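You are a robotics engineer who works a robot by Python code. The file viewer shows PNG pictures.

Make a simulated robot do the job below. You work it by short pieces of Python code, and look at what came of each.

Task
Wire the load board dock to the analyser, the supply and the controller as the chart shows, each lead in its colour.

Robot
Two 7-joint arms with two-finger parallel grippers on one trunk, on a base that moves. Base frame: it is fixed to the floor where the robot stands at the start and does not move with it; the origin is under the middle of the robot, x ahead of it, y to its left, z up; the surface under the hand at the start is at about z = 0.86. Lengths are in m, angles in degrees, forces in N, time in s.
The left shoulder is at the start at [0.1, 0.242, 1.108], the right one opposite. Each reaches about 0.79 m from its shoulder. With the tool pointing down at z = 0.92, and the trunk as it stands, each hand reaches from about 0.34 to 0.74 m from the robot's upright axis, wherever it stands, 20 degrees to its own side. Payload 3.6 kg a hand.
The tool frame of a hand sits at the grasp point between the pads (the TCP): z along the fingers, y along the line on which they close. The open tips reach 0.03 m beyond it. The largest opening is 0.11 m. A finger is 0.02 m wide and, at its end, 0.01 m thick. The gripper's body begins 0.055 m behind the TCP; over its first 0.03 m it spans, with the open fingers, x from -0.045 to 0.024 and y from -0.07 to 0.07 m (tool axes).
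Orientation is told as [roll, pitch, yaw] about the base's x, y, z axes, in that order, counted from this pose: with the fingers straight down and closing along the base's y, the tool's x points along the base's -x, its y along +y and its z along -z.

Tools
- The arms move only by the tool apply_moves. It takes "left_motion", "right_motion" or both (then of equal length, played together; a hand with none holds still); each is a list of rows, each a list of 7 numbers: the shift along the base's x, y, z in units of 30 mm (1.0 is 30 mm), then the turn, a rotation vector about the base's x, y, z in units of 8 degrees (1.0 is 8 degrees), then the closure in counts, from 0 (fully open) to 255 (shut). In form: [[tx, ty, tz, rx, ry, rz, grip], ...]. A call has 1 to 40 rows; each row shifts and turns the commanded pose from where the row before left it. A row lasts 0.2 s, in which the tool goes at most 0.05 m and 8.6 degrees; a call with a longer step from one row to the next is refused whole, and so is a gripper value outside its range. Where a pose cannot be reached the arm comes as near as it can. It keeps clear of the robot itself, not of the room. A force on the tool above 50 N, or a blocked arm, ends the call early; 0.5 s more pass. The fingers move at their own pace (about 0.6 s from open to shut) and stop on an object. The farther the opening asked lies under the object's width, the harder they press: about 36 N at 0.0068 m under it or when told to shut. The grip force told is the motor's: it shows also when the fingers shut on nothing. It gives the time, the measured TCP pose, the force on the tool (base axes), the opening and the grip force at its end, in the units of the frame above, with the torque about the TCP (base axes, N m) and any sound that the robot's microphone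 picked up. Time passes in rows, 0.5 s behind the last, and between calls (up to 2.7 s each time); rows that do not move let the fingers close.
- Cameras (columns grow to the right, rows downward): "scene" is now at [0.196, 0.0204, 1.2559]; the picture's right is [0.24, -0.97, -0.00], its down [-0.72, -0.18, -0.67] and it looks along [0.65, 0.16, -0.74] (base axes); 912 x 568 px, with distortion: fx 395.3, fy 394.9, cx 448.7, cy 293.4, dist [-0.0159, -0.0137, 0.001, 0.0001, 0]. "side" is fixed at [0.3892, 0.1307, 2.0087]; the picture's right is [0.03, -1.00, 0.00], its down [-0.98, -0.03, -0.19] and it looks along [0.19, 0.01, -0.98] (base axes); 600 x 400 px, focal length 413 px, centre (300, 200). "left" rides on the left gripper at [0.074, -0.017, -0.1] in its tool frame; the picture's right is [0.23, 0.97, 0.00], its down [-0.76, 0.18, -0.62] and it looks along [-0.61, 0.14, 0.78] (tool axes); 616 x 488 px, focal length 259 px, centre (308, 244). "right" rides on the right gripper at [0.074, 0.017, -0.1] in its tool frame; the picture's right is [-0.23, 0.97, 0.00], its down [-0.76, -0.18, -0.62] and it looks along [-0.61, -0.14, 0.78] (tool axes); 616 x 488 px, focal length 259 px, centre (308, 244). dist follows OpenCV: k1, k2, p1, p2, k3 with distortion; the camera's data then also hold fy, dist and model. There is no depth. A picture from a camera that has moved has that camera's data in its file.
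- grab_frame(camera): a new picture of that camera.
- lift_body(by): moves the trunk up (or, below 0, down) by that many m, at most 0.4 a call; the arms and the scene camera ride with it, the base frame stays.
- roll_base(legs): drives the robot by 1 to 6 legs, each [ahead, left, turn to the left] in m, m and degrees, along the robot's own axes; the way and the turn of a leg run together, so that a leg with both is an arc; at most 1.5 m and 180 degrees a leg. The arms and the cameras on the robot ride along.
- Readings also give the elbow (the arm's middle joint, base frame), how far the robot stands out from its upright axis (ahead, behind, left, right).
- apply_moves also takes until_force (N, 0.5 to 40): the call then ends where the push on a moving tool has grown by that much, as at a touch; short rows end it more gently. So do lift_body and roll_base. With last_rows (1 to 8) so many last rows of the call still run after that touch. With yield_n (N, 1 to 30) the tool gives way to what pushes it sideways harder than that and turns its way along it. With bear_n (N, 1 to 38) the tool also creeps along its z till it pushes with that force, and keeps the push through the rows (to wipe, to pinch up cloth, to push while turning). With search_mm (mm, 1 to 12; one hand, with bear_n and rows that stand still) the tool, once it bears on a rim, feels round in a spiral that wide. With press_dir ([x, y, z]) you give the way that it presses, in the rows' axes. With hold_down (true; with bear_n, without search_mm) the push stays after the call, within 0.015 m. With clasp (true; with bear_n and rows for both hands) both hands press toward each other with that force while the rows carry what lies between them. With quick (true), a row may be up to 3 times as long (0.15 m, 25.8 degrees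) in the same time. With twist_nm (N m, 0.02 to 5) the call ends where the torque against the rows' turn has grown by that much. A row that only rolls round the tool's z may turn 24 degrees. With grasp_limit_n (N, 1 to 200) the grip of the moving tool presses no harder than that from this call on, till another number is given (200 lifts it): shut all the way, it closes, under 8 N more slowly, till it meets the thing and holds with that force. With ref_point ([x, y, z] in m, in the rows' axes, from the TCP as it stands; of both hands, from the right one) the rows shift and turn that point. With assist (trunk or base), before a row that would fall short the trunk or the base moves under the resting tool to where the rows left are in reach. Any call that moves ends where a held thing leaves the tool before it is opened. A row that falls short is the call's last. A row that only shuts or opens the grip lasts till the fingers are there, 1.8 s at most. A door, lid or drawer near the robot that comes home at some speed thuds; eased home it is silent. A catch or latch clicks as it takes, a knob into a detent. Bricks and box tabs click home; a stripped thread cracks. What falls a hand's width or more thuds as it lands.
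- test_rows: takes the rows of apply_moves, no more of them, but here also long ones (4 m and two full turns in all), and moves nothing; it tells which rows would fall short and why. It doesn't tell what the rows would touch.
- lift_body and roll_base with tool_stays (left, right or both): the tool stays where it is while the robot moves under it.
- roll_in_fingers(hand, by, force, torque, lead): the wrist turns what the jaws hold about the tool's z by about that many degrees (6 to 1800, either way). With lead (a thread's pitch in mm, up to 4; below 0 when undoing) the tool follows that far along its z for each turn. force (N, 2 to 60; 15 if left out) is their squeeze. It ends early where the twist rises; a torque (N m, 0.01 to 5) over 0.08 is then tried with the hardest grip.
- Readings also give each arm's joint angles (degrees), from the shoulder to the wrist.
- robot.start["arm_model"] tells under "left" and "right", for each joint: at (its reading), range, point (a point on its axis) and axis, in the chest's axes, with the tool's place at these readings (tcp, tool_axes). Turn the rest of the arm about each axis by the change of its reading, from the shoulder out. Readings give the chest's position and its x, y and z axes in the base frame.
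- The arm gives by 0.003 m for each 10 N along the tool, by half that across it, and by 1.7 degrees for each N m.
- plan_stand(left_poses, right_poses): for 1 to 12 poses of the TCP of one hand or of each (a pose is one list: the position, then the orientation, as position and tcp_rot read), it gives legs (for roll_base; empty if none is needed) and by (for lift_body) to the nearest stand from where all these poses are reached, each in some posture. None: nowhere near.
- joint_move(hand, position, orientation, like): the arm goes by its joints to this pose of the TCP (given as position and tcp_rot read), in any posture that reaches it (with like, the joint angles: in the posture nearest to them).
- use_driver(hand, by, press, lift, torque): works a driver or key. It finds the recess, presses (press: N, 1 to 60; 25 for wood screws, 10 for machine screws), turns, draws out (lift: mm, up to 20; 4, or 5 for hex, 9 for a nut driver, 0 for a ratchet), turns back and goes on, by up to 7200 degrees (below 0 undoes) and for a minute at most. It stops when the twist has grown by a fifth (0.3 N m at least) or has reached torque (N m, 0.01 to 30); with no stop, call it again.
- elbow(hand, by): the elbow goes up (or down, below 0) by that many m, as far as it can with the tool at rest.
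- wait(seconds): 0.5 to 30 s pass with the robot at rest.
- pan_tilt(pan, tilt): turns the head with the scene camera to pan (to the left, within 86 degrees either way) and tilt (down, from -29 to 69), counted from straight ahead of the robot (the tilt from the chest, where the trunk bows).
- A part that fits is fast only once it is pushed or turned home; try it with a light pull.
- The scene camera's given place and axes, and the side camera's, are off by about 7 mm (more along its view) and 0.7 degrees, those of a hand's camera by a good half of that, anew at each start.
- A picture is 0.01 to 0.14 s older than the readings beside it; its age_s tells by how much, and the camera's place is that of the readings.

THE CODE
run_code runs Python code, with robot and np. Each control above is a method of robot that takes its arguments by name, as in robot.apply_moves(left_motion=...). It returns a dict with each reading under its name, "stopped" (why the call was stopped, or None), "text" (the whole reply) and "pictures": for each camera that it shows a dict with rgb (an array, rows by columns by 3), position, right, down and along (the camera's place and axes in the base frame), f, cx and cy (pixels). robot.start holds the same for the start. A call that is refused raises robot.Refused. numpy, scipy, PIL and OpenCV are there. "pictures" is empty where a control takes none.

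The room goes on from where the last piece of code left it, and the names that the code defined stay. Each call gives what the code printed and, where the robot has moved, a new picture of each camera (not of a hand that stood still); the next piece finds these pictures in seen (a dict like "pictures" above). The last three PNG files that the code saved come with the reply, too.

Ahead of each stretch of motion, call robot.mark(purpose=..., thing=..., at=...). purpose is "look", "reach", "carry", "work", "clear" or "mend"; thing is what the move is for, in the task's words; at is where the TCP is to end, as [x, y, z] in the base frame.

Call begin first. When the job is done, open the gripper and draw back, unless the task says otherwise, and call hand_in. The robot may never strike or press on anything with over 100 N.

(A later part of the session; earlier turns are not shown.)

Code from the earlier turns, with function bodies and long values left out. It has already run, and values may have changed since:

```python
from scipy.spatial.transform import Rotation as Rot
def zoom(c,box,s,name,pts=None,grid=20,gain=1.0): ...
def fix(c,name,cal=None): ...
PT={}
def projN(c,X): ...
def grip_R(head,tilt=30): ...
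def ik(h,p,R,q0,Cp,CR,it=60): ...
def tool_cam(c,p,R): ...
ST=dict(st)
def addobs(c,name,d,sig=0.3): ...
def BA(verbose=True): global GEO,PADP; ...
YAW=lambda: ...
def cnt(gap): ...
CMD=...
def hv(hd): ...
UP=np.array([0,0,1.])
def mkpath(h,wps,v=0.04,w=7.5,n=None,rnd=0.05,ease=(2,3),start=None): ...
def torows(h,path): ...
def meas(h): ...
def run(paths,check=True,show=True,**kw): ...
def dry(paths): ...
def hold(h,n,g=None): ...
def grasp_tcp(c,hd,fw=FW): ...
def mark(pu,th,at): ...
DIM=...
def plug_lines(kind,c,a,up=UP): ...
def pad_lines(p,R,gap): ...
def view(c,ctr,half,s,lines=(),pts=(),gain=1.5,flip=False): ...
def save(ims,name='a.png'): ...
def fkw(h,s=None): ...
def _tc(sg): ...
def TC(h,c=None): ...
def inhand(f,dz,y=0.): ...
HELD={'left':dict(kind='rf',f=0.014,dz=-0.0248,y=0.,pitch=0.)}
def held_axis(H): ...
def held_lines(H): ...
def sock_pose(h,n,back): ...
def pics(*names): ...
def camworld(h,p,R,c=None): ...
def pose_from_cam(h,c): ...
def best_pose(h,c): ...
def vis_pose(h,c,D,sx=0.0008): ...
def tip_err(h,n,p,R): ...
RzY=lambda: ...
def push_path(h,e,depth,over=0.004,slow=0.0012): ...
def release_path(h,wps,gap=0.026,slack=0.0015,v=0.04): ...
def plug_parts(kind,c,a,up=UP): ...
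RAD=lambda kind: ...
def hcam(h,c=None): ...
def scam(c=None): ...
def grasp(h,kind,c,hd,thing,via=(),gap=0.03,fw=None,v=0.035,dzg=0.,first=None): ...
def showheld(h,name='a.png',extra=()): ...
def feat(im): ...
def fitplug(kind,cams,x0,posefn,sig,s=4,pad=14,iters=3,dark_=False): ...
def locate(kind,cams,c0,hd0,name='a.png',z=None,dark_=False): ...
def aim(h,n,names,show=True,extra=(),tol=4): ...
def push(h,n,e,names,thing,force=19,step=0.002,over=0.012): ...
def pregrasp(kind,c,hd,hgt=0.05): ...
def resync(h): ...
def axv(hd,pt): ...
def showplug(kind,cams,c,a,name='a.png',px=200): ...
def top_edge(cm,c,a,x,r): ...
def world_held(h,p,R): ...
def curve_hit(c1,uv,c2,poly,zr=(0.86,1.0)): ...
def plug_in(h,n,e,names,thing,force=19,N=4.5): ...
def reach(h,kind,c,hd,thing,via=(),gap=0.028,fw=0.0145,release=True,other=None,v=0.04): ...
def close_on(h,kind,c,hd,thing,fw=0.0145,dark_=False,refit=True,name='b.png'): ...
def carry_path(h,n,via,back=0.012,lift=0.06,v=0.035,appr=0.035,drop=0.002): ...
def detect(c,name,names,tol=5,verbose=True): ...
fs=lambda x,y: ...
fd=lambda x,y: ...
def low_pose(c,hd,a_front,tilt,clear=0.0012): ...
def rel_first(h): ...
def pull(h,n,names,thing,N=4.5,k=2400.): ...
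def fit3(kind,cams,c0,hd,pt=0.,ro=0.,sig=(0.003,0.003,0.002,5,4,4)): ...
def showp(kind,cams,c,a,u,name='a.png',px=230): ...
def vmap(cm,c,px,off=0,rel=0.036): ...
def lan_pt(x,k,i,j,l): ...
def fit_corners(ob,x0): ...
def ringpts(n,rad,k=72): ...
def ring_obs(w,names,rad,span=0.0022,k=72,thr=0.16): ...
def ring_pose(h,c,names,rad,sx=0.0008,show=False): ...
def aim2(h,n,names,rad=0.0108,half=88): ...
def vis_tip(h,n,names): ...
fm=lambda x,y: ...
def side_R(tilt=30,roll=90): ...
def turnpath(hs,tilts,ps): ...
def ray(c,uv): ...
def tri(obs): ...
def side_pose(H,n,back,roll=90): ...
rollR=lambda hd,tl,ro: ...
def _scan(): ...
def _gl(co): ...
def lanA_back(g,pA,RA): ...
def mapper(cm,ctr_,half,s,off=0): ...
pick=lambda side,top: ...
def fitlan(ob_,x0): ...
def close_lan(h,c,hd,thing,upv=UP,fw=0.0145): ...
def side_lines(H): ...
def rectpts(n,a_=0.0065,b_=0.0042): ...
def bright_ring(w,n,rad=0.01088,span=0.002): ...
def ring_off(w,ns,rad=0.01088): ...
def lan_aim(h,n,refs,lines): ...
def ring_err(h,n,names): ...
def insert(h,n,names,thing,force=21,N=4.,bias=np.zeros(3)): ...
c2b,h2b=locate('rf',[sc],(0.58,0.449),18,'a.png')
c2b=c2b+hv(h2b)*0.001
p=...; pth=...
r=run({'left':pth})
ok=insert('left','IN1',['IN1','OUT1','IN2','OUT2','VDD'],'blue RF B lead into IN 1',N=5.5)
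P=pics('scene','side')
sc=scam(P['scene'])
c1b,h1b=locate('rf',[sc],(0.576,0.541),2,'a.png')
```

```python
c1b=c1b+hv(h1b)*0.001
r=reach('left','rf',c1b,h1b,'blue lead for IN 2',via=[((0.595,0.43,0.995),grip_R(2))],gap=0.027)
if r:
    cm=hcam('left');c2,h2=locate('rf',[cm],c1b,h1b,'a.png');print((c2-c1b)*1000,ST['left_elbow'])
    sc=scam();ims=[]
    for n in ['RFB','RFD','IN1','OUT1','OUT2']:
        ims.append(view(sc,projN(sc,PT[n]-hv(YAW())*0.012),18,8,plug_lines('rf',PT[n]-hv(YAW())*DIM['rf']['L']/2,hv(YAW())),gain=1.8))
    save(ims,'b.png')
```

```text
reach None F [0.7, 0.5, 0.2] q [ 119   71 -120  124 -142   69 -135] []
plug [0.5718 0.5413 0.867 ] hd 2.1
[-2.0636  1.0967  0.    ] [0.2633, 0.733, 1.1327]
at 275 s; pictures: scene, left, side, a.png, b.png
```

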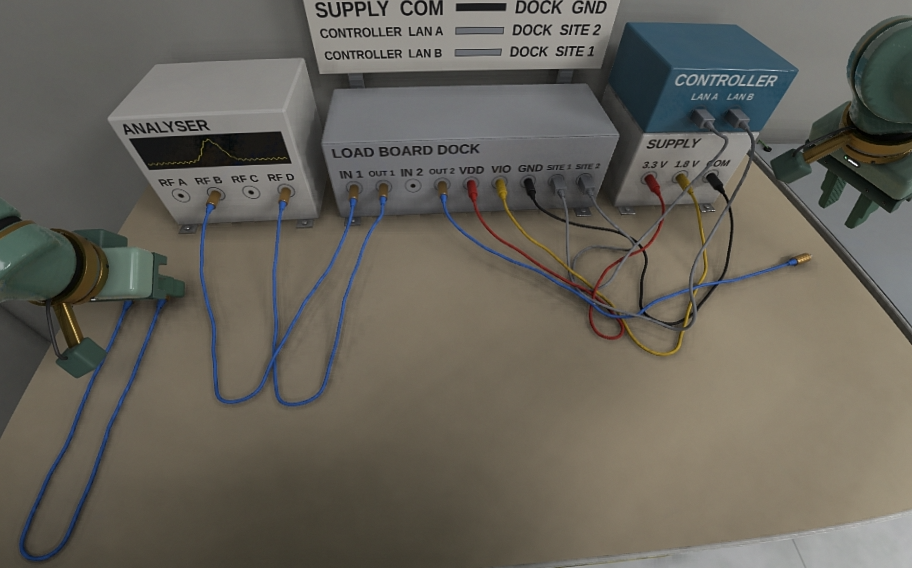

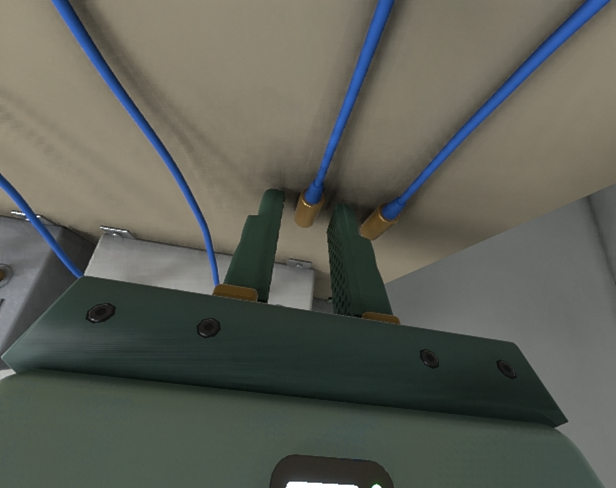

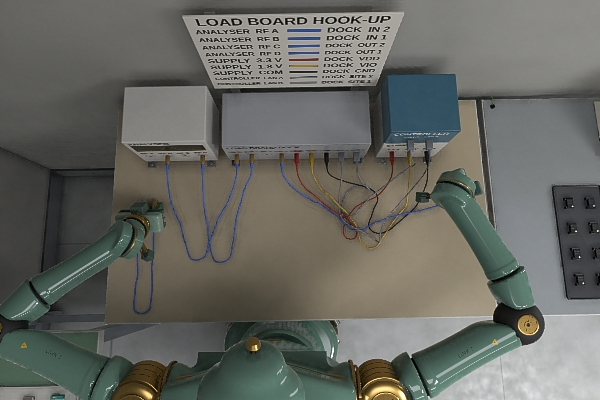

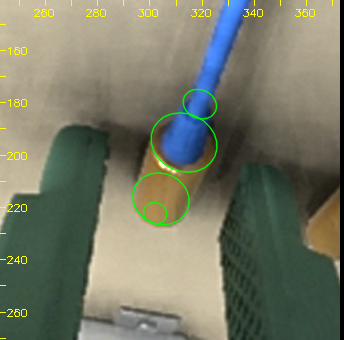

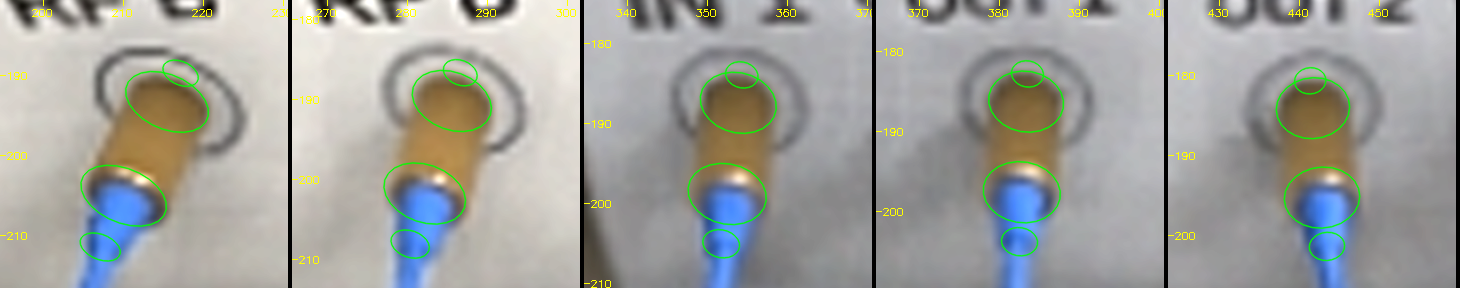

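```python
ok=close_on('left','rf',c1b,h1b,'blue lead for IN 2');print(ok,HELD['left'])
```

```text
plug [0.5717 0.5413 0.867 ] hd 2.1
refit d [-2.1  1.2  0. ]
held [ 14.9  -0.5 -25.4] gap 0.0111 F [1.5, -0.2, 1.5]
True {'kind': 'rf', 'f': np.float64(0.014941641685670073), 'dz': np.float64(-0.02541489437244704), 'y': 0.0, 'pitch': 0.0}
at 276 s; pictures: scene, left, side, b.png
```

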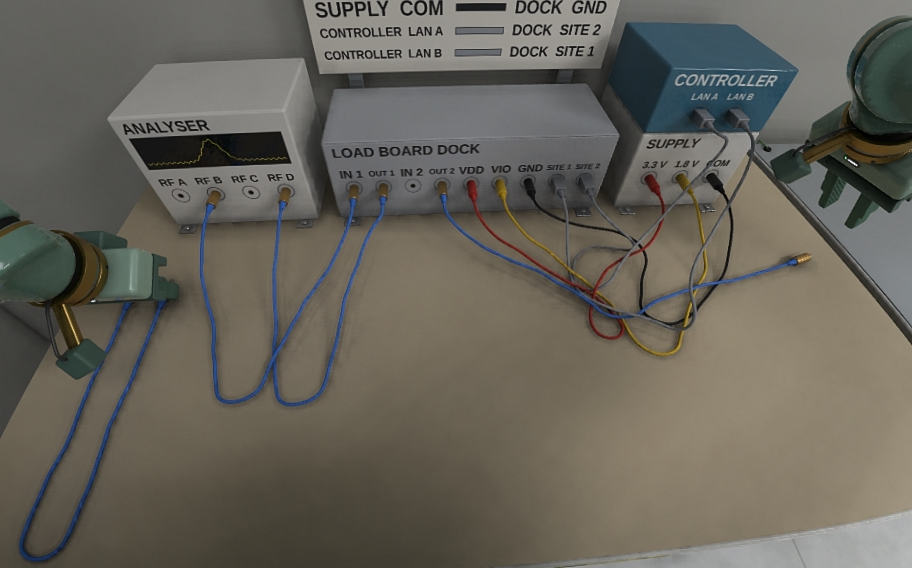

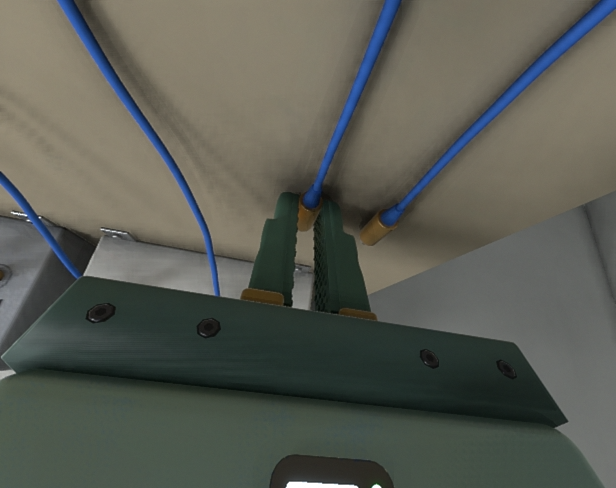

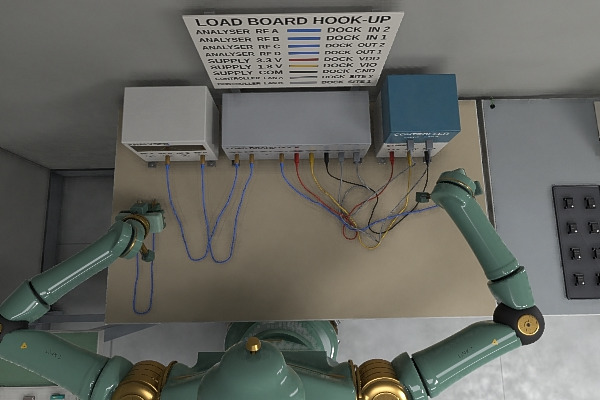

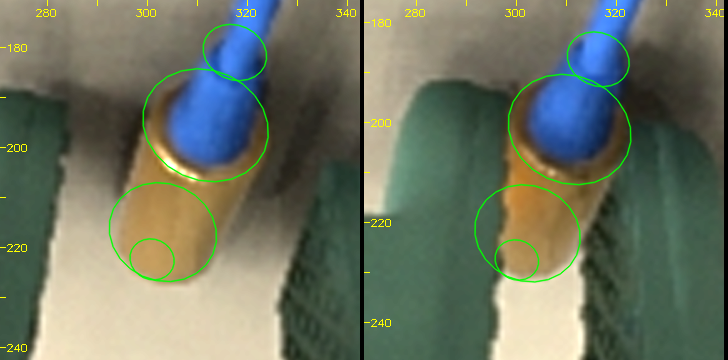

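```python
HELD['left']['dz']=-0.0257
pth,p=carry_path('left','IN2',[((0.56,0.42,1.06),grip_R(-6,27)),((0.595,0.275,1.055),grip_R(-6,28)),((0.635,0.227,0.99),grip_R(YAW()))],back=0.012,lift=0.10,v=0.036,appr=0.02,drop=0.005)
print(len(pth),p)
mark('carry','blue lead to IN 2',p)
r=run({'left':pth})
if r: e,c=aim2('left','IN2',['IN1','OUT1','IN2','OUT2','VDD','VIO'],half=176)
```

```text
18 [0.6711 0.2254 0.9408]
t 279.9 stopped: None
  > left joints allow a turn about the tool's z of: [60.0, -310.0]
  left [0.6708, 0.2227, 0.9412] [-0.2, -30.1, 2.5] F [-0.7, -0.4, -0.2] T [0.0, 0.02, -0.02] gap 0.0111 gf 36.4 q [ 116    9 -109   85 -129   80 -121]
  meas-cmd left [-0.3 -2.7  0.4] [-0.17 -0.11  0.17]
ring n {'IN1': 40, 'OUT1': 24, 'IN2': 11, 'OUT2': 44, 'VDD': 41, 'VIO': 44} rms mm 0.05 rad 0.01091
vis-meas [-0.4  0.  -0.1] tip err [-13.08  -2.02   0.86] cmd [-12.  -0.   0.]
at 280 s; pictures: scene, left, side, a.png
```

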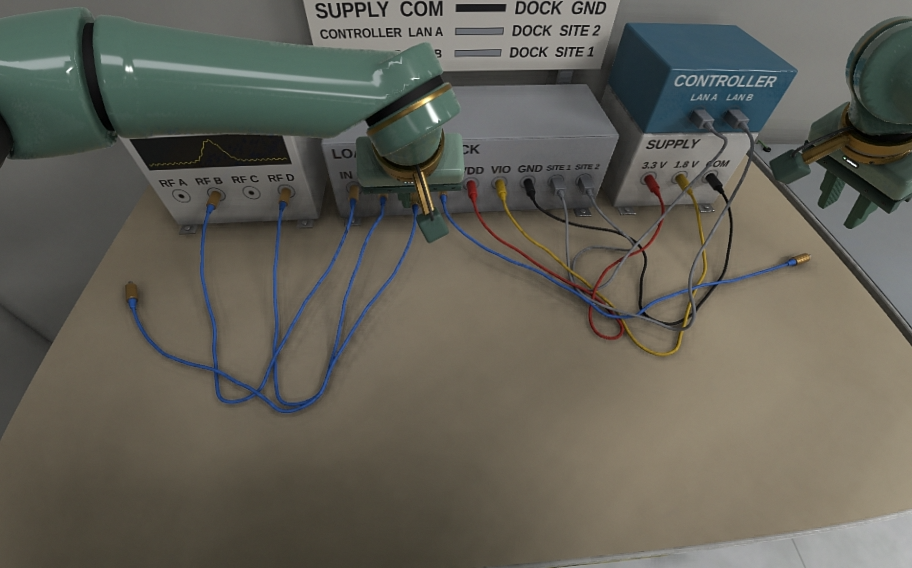

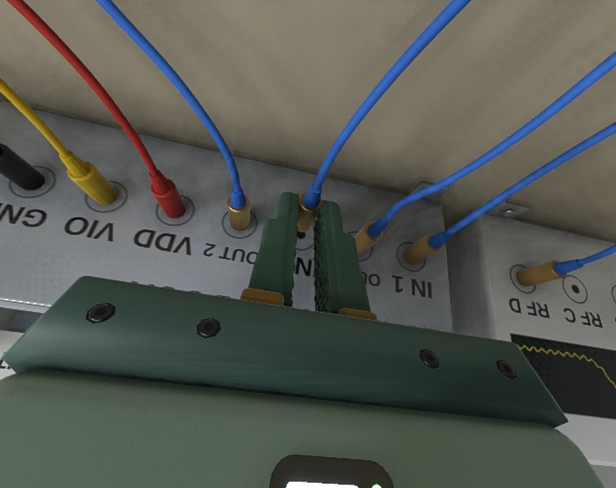

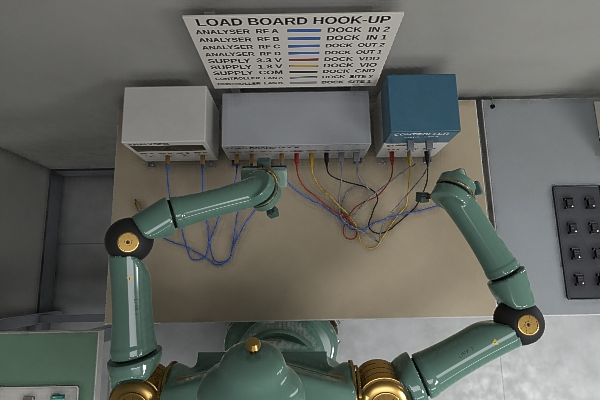

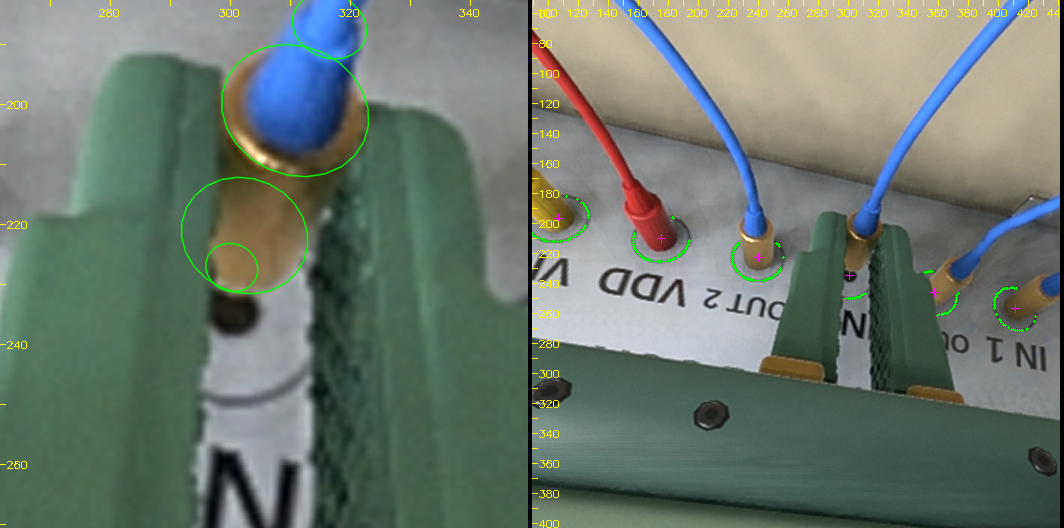

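```python
ok=insert('left','IN2',['IN1','OUT1','IN2','OUT2','VDD','VIO'],'blue lead into IN 2',N=6.5);print(ok)
P=pics('scene','side');sc=scam(P['scene']);sd=fix(P['side'],'side')
c1a,h1a=locate('rf',[sc],(0.571,0.580),25,'a.png')
```

```text
e [-13.04  -2.03   0.98] n 201
  e [-4.93 -0.32  0.53] n 205
push: stopped in row 12 (l of 14 ['heard: snap'] F [-5.6, 2.2, 1.4] T [0.03, 0.09, 0.07] tip [ 6.41 -0.05  0.01] res 0.04 gap 0.0111
pull: [5.22, -0.33, 0.85] [] tip [ 6.3  -0.01  0.12]
True
plug [0.5711 0.5836 0.867 ] hd 40.2
at 285 s; pictures: scene, left, side, a.png
```

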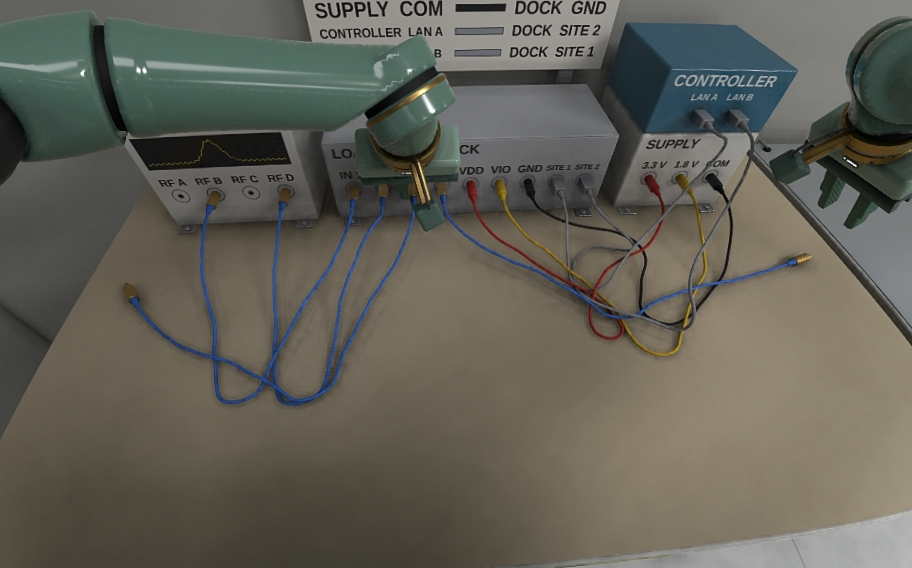

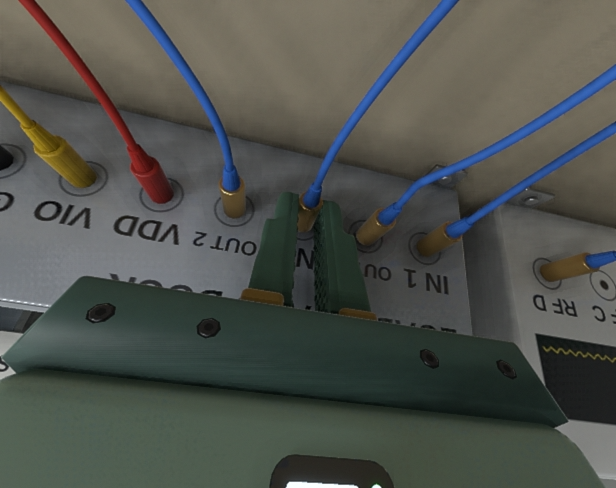

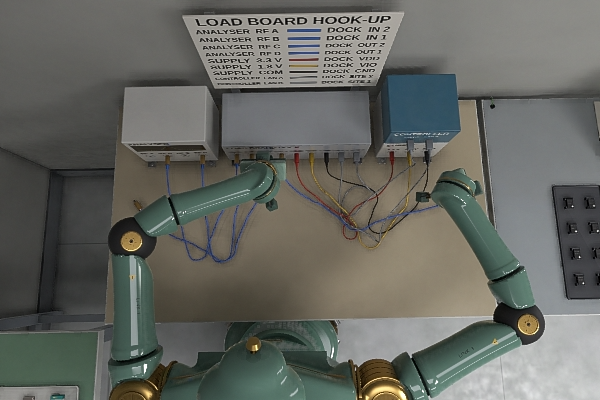

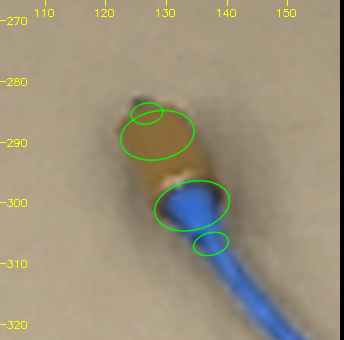

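```python
c1a=c1a+hv(h1a)*0.001
r=reach('left','rf',c1a,h1a,'blue IN 2 lead, analyser end',via=[((0.60,0.36,1.01),grip_R(12)),((0.565,0.52,0.985),grip_R(32))],gap=0.028)
if r:
    cm=hcam('left');c2,h2=locate('rf',[cm],c1a,h1a,'a.png');print((c2-c1a)*1000,ST['left_elbow'])
```

```text
reach None F [0.7, -0.4, -0.8] q [ 125   61 -128  120 -148   88 -101] []
plug [0.5722 0.5857 0.867 ] hd 39.8
[0.3244 1.485  0.    ] [0.3044, 0.7092, 1.1598]
at 289 s; pictures: scene, left, side, a.png
```

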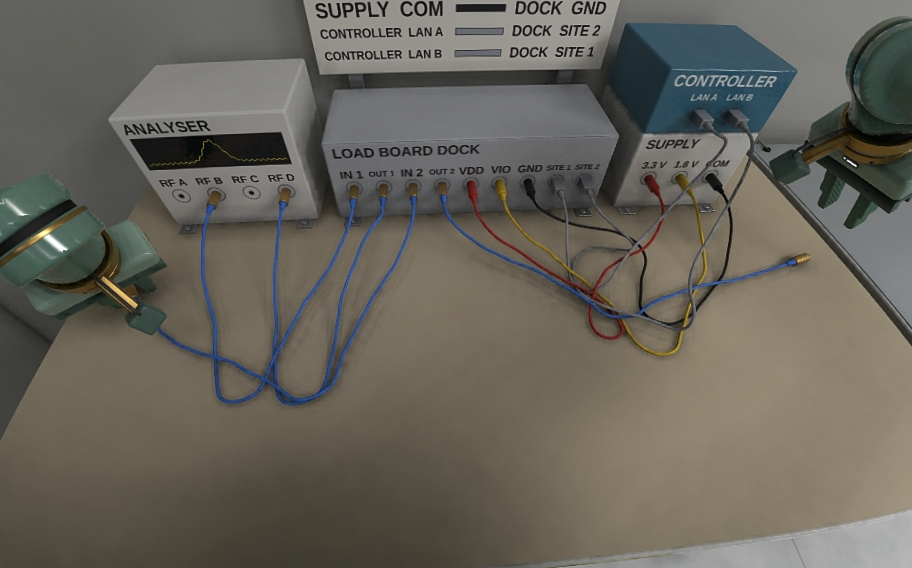

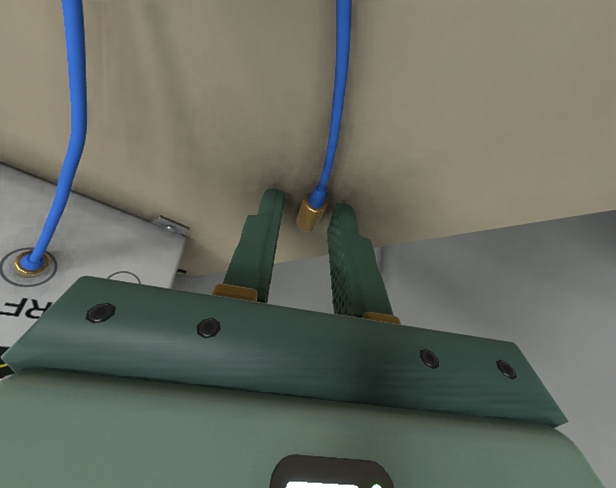

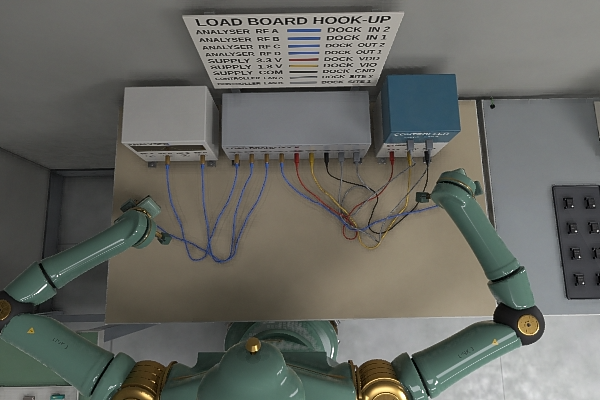

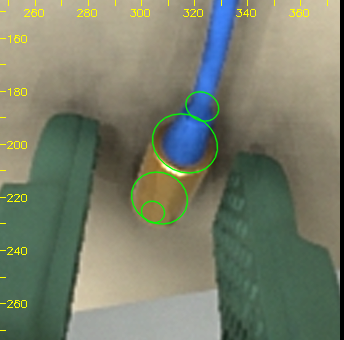

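```python
ok=close_on('left','rf',c1a,h1a,'blue IN 2 lead, analyser end');print(ok,HELD['left'])
if ok:
    pth,p=carry_path('left','RFA',[((0.59,0.555,0.955),grip_R(14))],back=0.012,lift=0.04,v=0.03,appr=0.025,drop=0.002)
    print(len(pth),p);mark('carry','blue IN 2 lead to RF A',p)
    r=run({'left':pth})
    if r: e,c=aim2('left','RFA',['RFA','RFB','RFC','RFD'],half=132)
```

```text
plug [0.5722 0.5856 0.867 ] hd 39.6
refit d [1.2 0.8 0. ]
held [ 14.3   0.  -25.1] gap 0.011 F [-0.3, 0.6, 1.5]
True {'kind': 'rf', 'f': np.float64(0.014331120464674947), 'dz': np.float64(-0.025117917019062075), 'y': 0.0, 'pitch': 0.0}
10 [0.6591 0.5454 0.9404]
t 292.5 stopped: None
  > left joints allow a turn about the tool's z of: [30.0, -350.0]
  left [0.6592, 0.5446, 0.9413] [0.2, -30.2, 2.1] F [0.1, -0.3, -0.9] T [0.02, -0.01, 0.03] gap 0.011 gf 36.1 q [ 124   56 -120  101 -122   65 -147]
  meas-cmd left [ 0.1 -0.8  0.9] [ 0.18 -0.19 -0.03]
ring n {'RFA': 13, 'RFB': 44, 'RFC': 72, 'RFD': 39} rms mm 0.04 rad 0.01091
vis-meas [-0.2  0.5  0.2] tip err [-11.89  -0.41   0.79] cmd [-12.  -0.   0.]
at 292 s; pictures: scene, left, side, b.png, a.png
```

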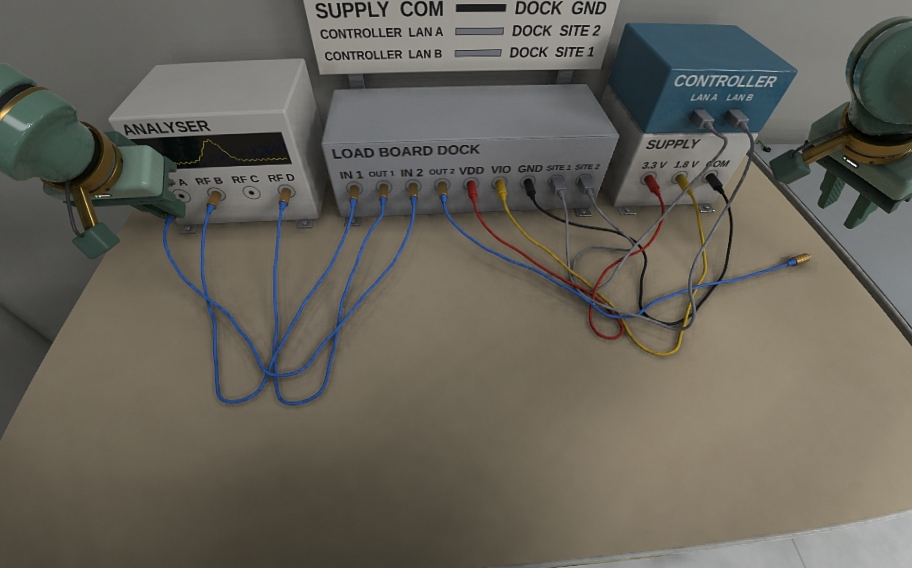

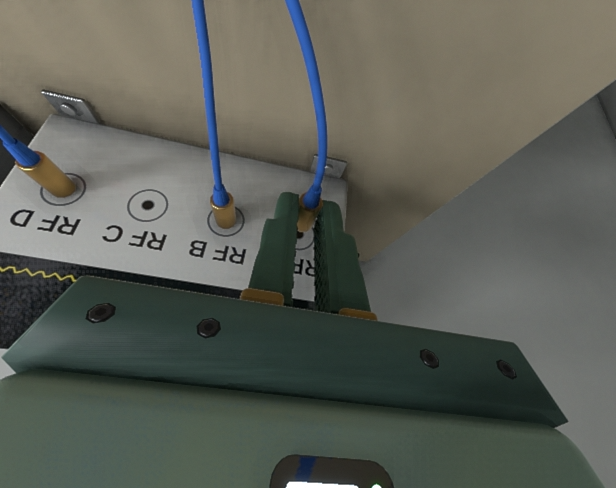

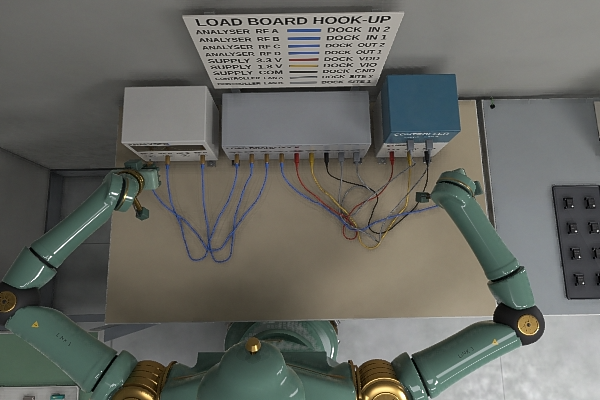

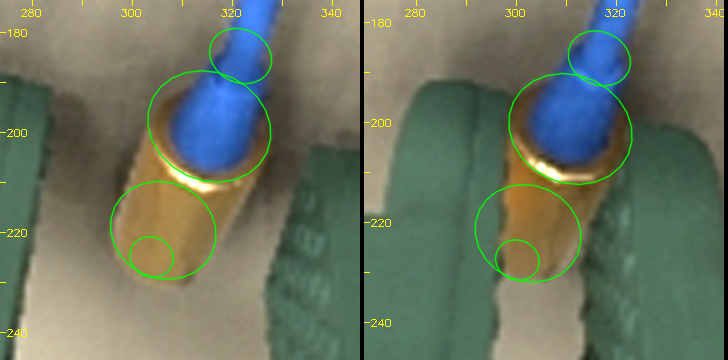

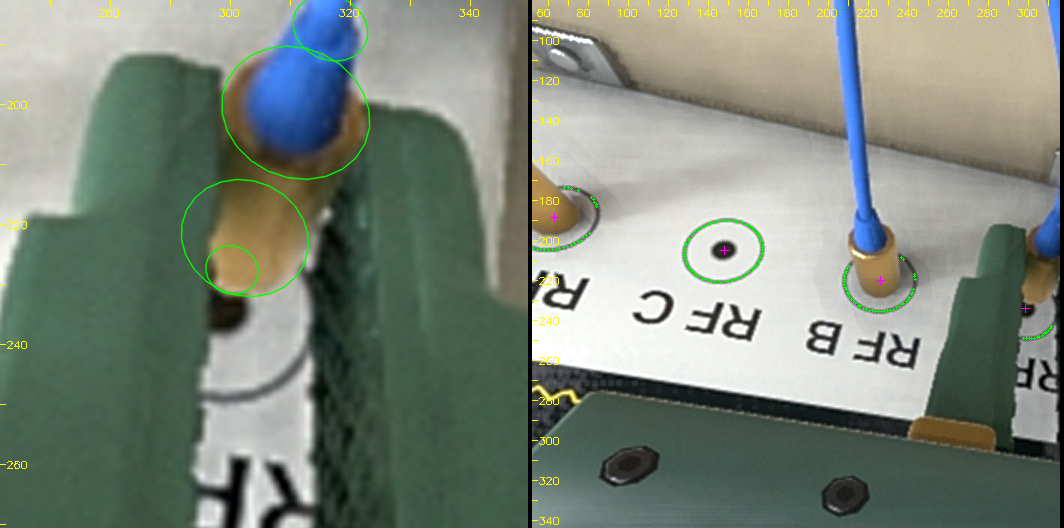

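```python
HELD['left']['dz']=-0.0254
ok=insert('left','RFA',['RFA','RFB','RFC','RFD'],'blue IN 2 lead into RF A',N=6.5);print(ok)
print(ST['stands out'],ST['robot x, y, heading'],ST['trunk travel left (down, up)'])
Hs=HELD['right'];HELD['right']=dict(kind='rf',f=0.0145,dz=-0.0255,y=0.,pitch=0.)
p1,Rs=sock_pose('right','RFC',0.03);p2,_=sock_pose('right','RFC',-0.016)
print(p1,p2)
rp=[0,-30,float(YAW())]
print(robot.plan_stand(right_poses=[list(map(float,p1))+rp,list(map(float,p2))+rp])['text'])
```

```text
e [-11.89  -0.4    0.51] n 168
push: stopped in row 13 (l of 14 ['heard: snap'] F [-9.0, 3.0, 2.0] T [0.09, 0.26, 0.0] tip [5.68 0.01 0.23] res 0.04 gap 0.011
pull: [7.49, 1.46, -1.59] [] tip [5.6  0.01 0.53]
True
[0.654, 0.319, 0.556, 0.587] [0.0592, 0.1994, 1.5] [-0.228, 0.535]
[0.6447 0.4488 0.9408] [0.6907 0.4505 0.9408]
legs: [[0.0, 0.15, 0.0], [0.0, 0.0, 15.0]]
by: 0.0
at 296 s; pictures: scene, left, side
```

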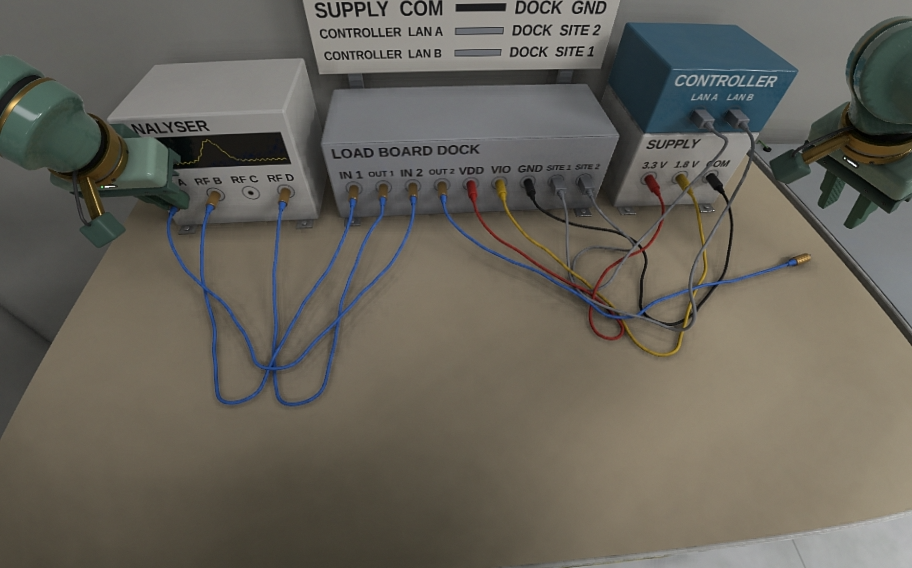

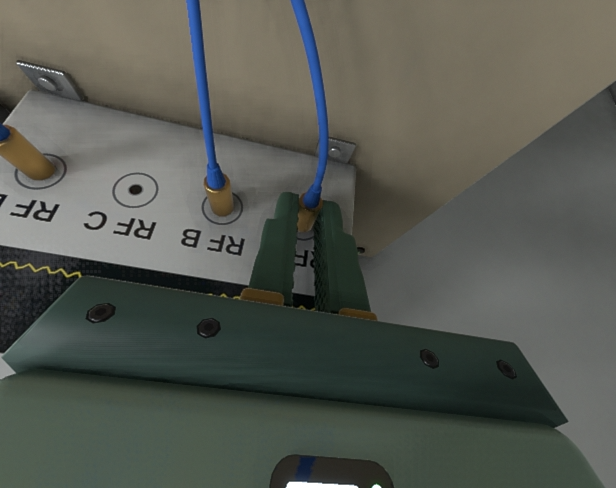

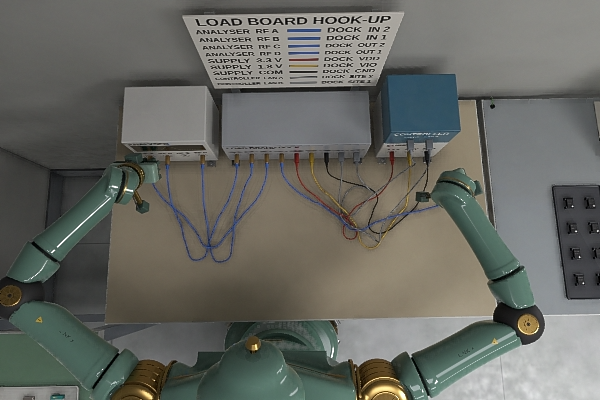

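```python
Cp=np.array(ST['chest position']);CRr=np.array(ST['chest axes']).T;b0=np.array(ST['robot x, y, heading'])
print(Cp,CRr.round(3))
def chest_at(dx,dy,dth):
    Rz_=Rot.from_euler('z',dth,degrees=True).as_matrix();o=np.r_[b0[:2],0]
    return o+np.array([dx,dy,0])+Rz_@(Cp-o),Rz_@CRr
for dy,dth in [(0.15,0),(0.08,10),(0.08,15),(0.10,15),(0.06,20),(0.08,20),(0.0,25),(0,30),(0.15,15)]:
    C_,R_=chest_at(0,dy,dth);q=np.array([105,5,-95,80,90,-90,110.]);out=[]
    for pp in (p1,p2):
        q,er,mg,el=ik('right',pp,Rs,q,C_,R_,it=100);out.append((q.round(0).astype(int).tolist(),round(er,4)))
    print(dy,dth,out,el.round(2))
P=pics('scene','side');sc=scam(P['scene']);sd=fix(P['side'],'side')
zoom(sd,(0,280,420,400),3,'a.png',gain=1.3);zoom(sc,(540,200,830,370),4,'b.png',gain=1.4)
```

```text
[0.1363 0.2017 1.1144] [[ 0.975 -0.029  0.221]
 [ 0.028  1.     0.006]
 [-0.221 -0.     0.975]]
0.15 0 [([100, -3, -88, 75, 90, -103, 111], np.float64(0.0)), ([99, -7, -85, 60, 86, -97, 98], np.float64(0.0))] [0.47 0.19 1.09]
0.08 10 [([101, -1, -88, 73, 91, -106, 118], np.float64(0.0)), ([99, -4, -85, 59, 87, -101, 105], np.float64(0.0))] [0.49 0.18 1.09]
0.08 15 [([102, 7, -90, 81, 94, -108, 123], np.float64(0.0)), ([99, 5, -85, 69, 89, -105, 111], np.float64(0.0))] [0.52 0.17 1.09]
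0.1 15 [([102, 11, -90, 86, 94, -109, 124], np.float64(0.0)), ([99, 9, -85, 74, 89, -106, 113], np.float64(0.0))] [0.53 0.17 1.09]
0.06 20 [([103, 11, -91, 83, 95, -110, 127], np.float64(0.0)), ([99, 10, -85, 72, 90, -107, 115], np.float64(0.0))] [0.54 0.16 1.09]
0.08 20 [([103, 15, -91, 88, 96, -110, 128], np.float64(0.0)), ([99, 14, -86, 77, 91, -108, 117], np.float64(0.0))] [0.54 0.16 1.09]
0.0 25 [([102, 8, -90, 75, 95, -110, 127], np.float64(0.0)), ([99, 6, -85, 63, 89, -107, 115], np.float64(0.0))] [0.53 0.16 1.09]
0 30 [([104, 16, -92, 82, 97, -111, 132], np.float64(0.0)), ([100, 15, -86, 72, 92, -109, 121], np.float64(0.0))] [0.56 0.16 1.1 ]
0.15 15 [([103, 20, -91, 96, 95, -109, 126], np.float64(0.0)), ([99, 18, -85, 85, 90, -107, 115], np.float64(0.0))] [0.53 0.16 1.09]
at 296 s; pictures: a.png, b.png
```

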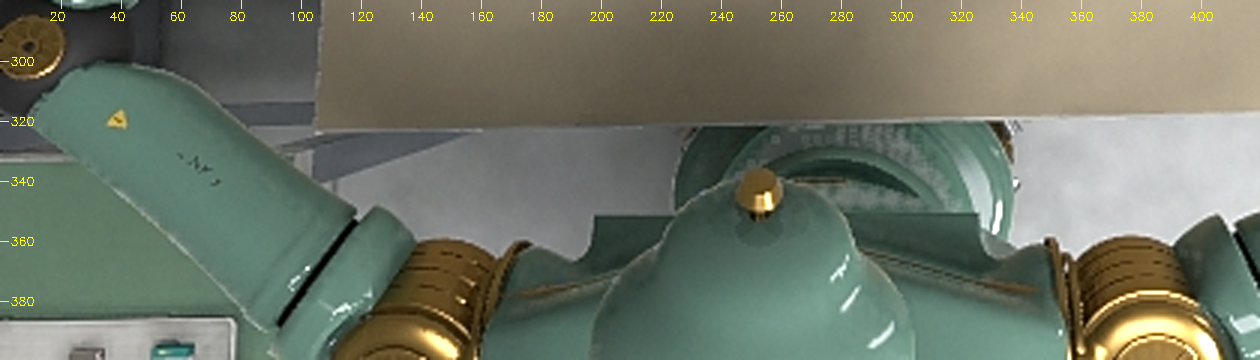

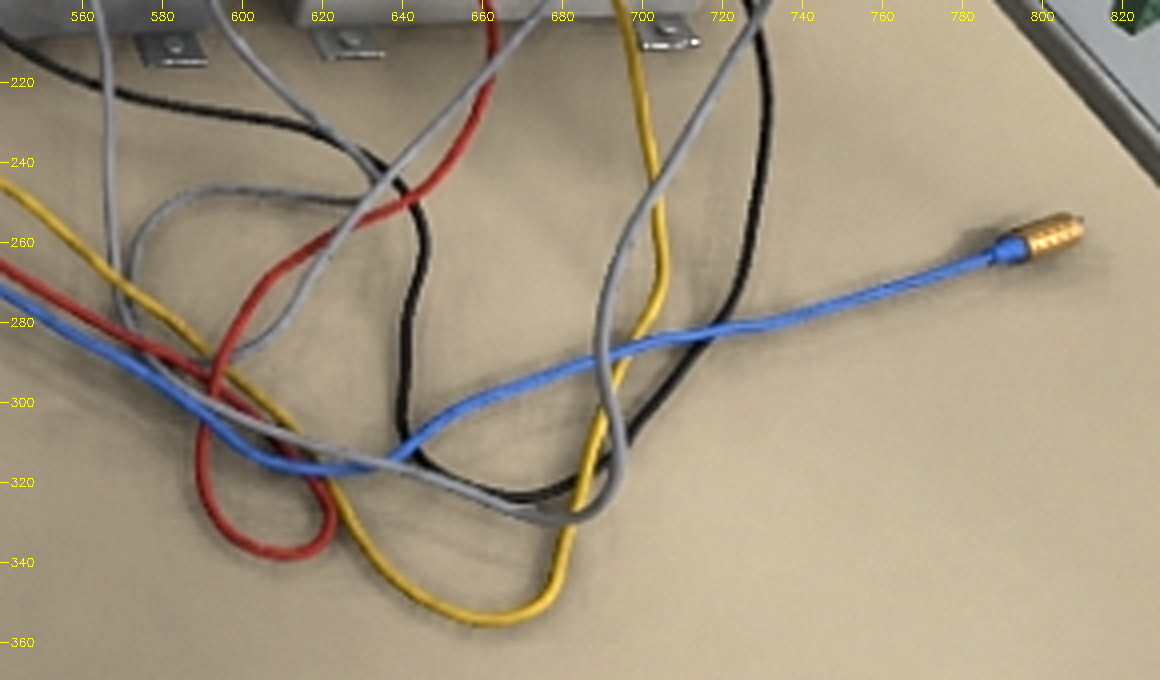

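```python
first,upw=rel_first('left')
pth=first+mkpath('left',[upw,((0.585,0.55,1.10),grip_R(10,35),cnt(0.04))],start=first[-1],rnd=0.03,ease=(1,3))
mark('clear','blue IN 2 lead in RF A',pth[-1][0])
r=run({'left':pth});print(ST['left_elbow'],ST['stands out'])
sc=scam();cm=hcam('right')
c4b,h4b=locate('rf',[sc,cm],(0.61,-0.313),-72,'a.png')
cA,hA=locate('rf',[cm],c4b,h4b,None);cB,hB=locate('rf',[sc],c4b,h4b,None)
```

```text
t 299.0 stopped: None
  > left joints allow a turn about the tool's z of: [30.0, -350.0]
  left [0.5853, 0.5477, 1.0987] [-0.3, -36.2, 9.5] F [0.5, -0.1, 0.3] T [-0.04, 0.0, 0.01] gap 0.0399 gf 0.0 q [ 147   65 -116  116 -124   90 -149]
  meas-cmd left [ 0.3 -2.3 -1.3] [-0.04 -1.22 -0.67]
[0.2553, 0.7188, 1.2107] [0.585, 0.319, 0.587, 0.587]
plug [ 0.6109 -0.3134  0.867 ] hd -71.9
plug [ 0.6111 -0.3138  0.867 ] hd -71.6
plug [ 0.6091 -0.3113  0.867 ] hd -72.7
at 299 s; pictures: scene, left, side, a.png
```

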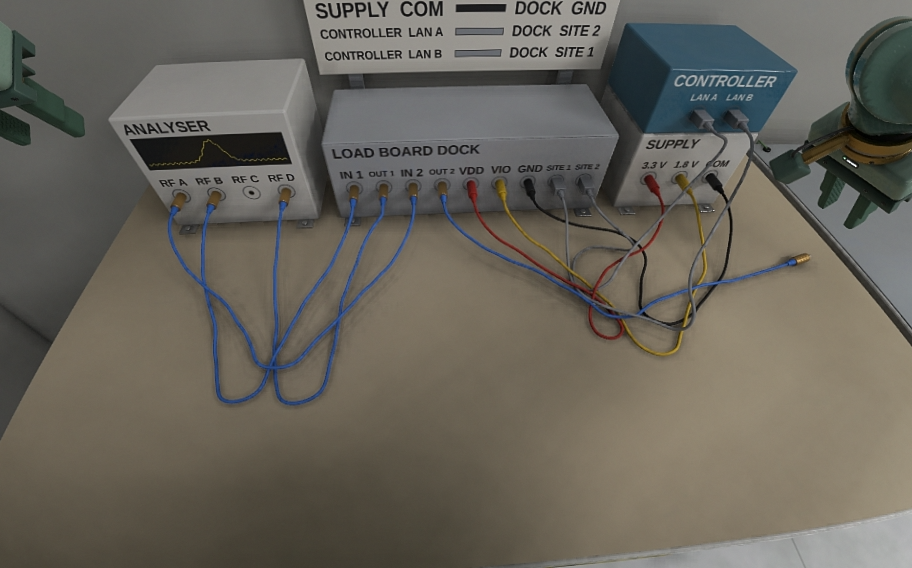

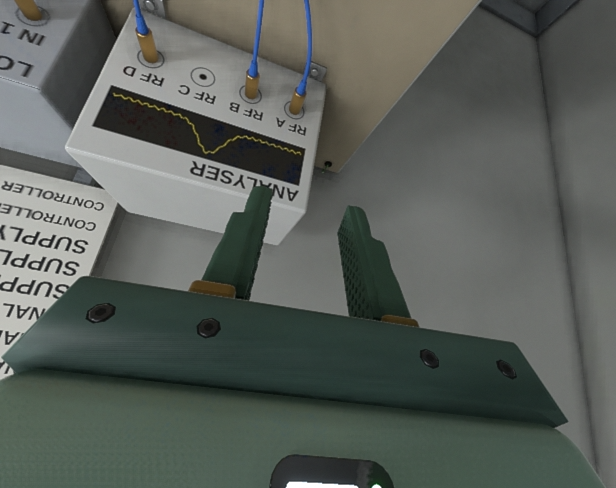

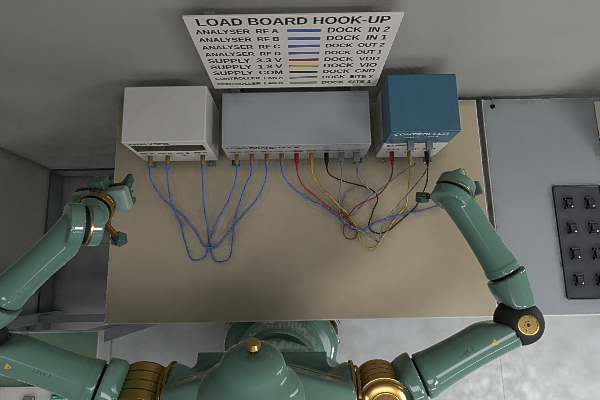

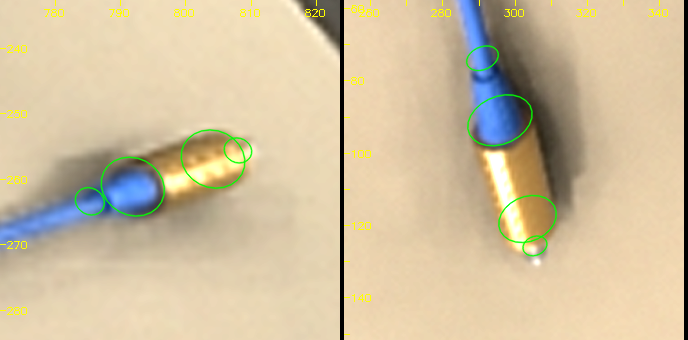

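```python
c4b=c4b+hv(h4b)*0.002;resync('right')
g=grasp_tcp(c4b,h4b,0.0145)
pth=mkpath('right',[(g+UP*0.04-hv(h4b)*0.006,grip_R(h4b)),(g+UP*0.003,)],v=0.03,ease=(1,4),rnd=0.03)
mark('reach','blue OUT 2 lead, analyser end',g)
r=run({'right':pth})
if r:
    resync('right');cm=hcam('right');c2,h2=locate('rf',[cm],c4b,h4b,'a.png');print((c2-c4b)*1000)
```

```text
t 300.7 stopped: None
  > right joints allow a turn about the tool's z of: [30.0, -300.0]
  right [0.608, -0.3, 0.8954] [0.2, -30.3, -72.3] F [-0.1, 0.0, 0.0] T [0.01, 0.02, -0.01] gap 0.0282 gf 0.1 q [ 107   68 -104   94   93 -103  136]
  meas-cmd right [1.  1.5 0.4] [-0.23 -0.26 -0.27]
plug [ 0.6109 -0.3119  0.867 ] hd -71.3
[-0.5596  3.421   0.    ]
at 301 s; pictures: scene, right, side, a.png
```

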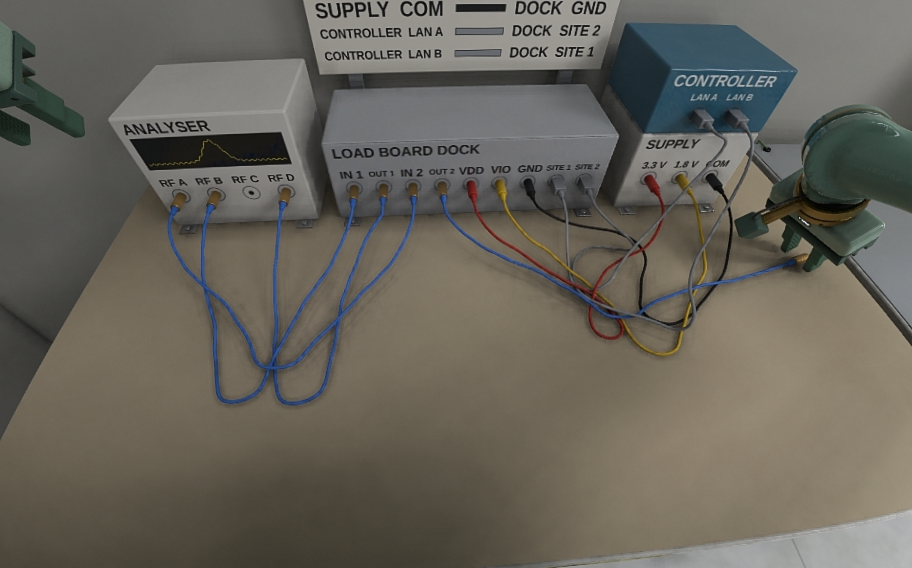

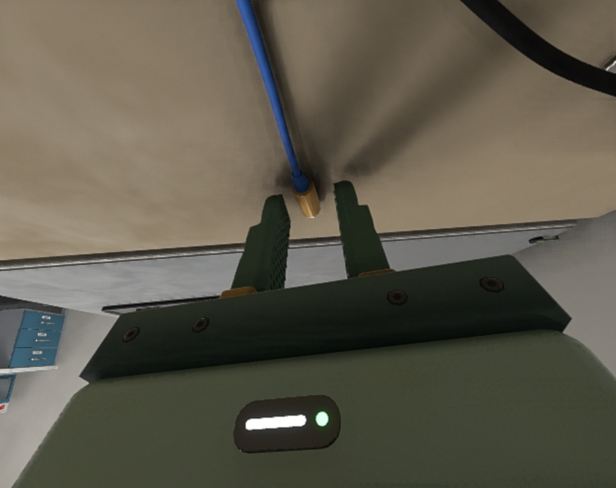

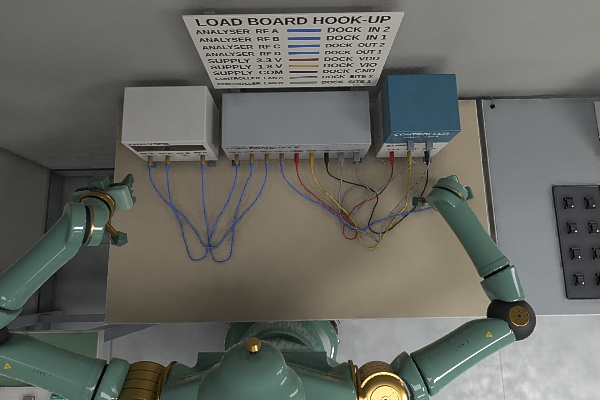

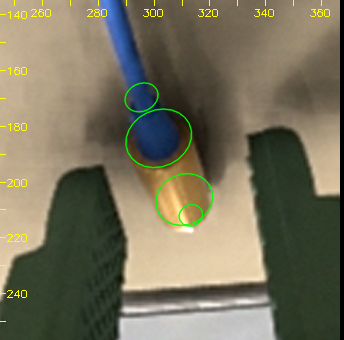

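```python
ok=close_on('right','rf',c4b,h4b,'blue OUT 2 lead, analyser end');print(ok,HELD['right'])
g=CMD['right'][0]
wp=[(g+UP*0.035-hv(h4b)*0.006,),(np.array((0.50,-0.275,0.945)),grip_R(-72,24)),(np.array((0.42,-0.16,0.96)),grip_R(-65,14)),(np.array((0.415,-0.02,0.99)),grip_R(-50,12)),(np.array((0.48,0.12,1.08)),grip_R(-25,20))]
pth=mkpath('right',wp,v=0.033,rnd=0.05);print(len(pth),dry({'right':pth}))
q=np.array(ST['right_joint angles']);Cp=np.array(ST['chest position']);CRr=np.array(ST['chest axes']).T
for p_,R_,_ in pth[::2]:
    q,er,mg,el=ik('right',p_,R_,q,Cp,CRr);print(p_.round(3),q.round(0),'%.3f'%er,el.round(2))
```

```text
plug [ 0.6109 -0.3118  0.867 ] hd -71.4
refit d [-3.5  0.5  0. ]
held [ 14.4  -0.  -25.3] gap 0.0115 F [-0.3, -0.5, 0.9]
True {'kind': 'rf', 'f': np.float64(0.014401182571646791), 'dz': np.float64(-0.02533464214783065), 'y': 0.0, 'pitch': 0.0}
21 right hand would fall short: row 12 (row 12: joint 4, 7 at its end (1 is at the shoulder); short by 0.022 m and 2.0 degrees; another posture of the arm reaches the last pose; with assist the robot looks for a place from which the rows are in reach)
[ 0.606 -0.298  0.902] [  98.   69.  -92.   95.   93. -109.  136.] 0.000 [ 0.31 -0.31  1.1 ]
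[ 0.572 -0.288  0.933] [ 100.   74.  -88.  104.  101. -117.  142.] 0.000 [ 0.28 -0.33  1.11]
[ 0.512 -0.271  0.943] [ 100.   83.  -87.  117.  109. -122.  148.] 0.000 [ 0.24 -0.34  1.11]
[ 0.467 -0.227  0.951] [ 102.   86.  -85.  129.  118. -126.  156.] 0.000 [ 0.22 -0.35  1.11]
[ 0.433 -0.174  0.959] [ 111.   85.  -92.  138.  127. -127.  164.] 0.000 [ 0.22 -0.35  1.12]
[ 0.418 -0.113  0.97 ] [ 136.   76. -115.  144.  131. -119.  168.] 0.000 [ 0.26 -0.33  1.16]
[ 0.417 -0.051  0.984] [ 145.   59. -121.  144.  131. -104.  166.] 0.004 [ 0.31 -0.29  1.22]
[0.428 0.007 1.008] [ 148.   45. -118.  140.  134.  -96.  162.] 0.000 [ 0.35 -0.24  1.27]
[0.451 0.057 1.04 ] [ 147.   35. -111.  132.  138.  -98.  156.] 0.000 [ 0.37 -0.19  1.29]
[0.471 0.101 1.068] [ 145.   28. -105.  124.  140. -102.  151.] 0.000 [ 0.38 -0.15  1.3 ]
[0.48 0.12 1.08] [ 144.   25. -103.  120.  140. -104.  149.] 0.000 [ 0.39 -0.14  1.3 ]
at 302 s; pictures: scene, right, side, b.png
```

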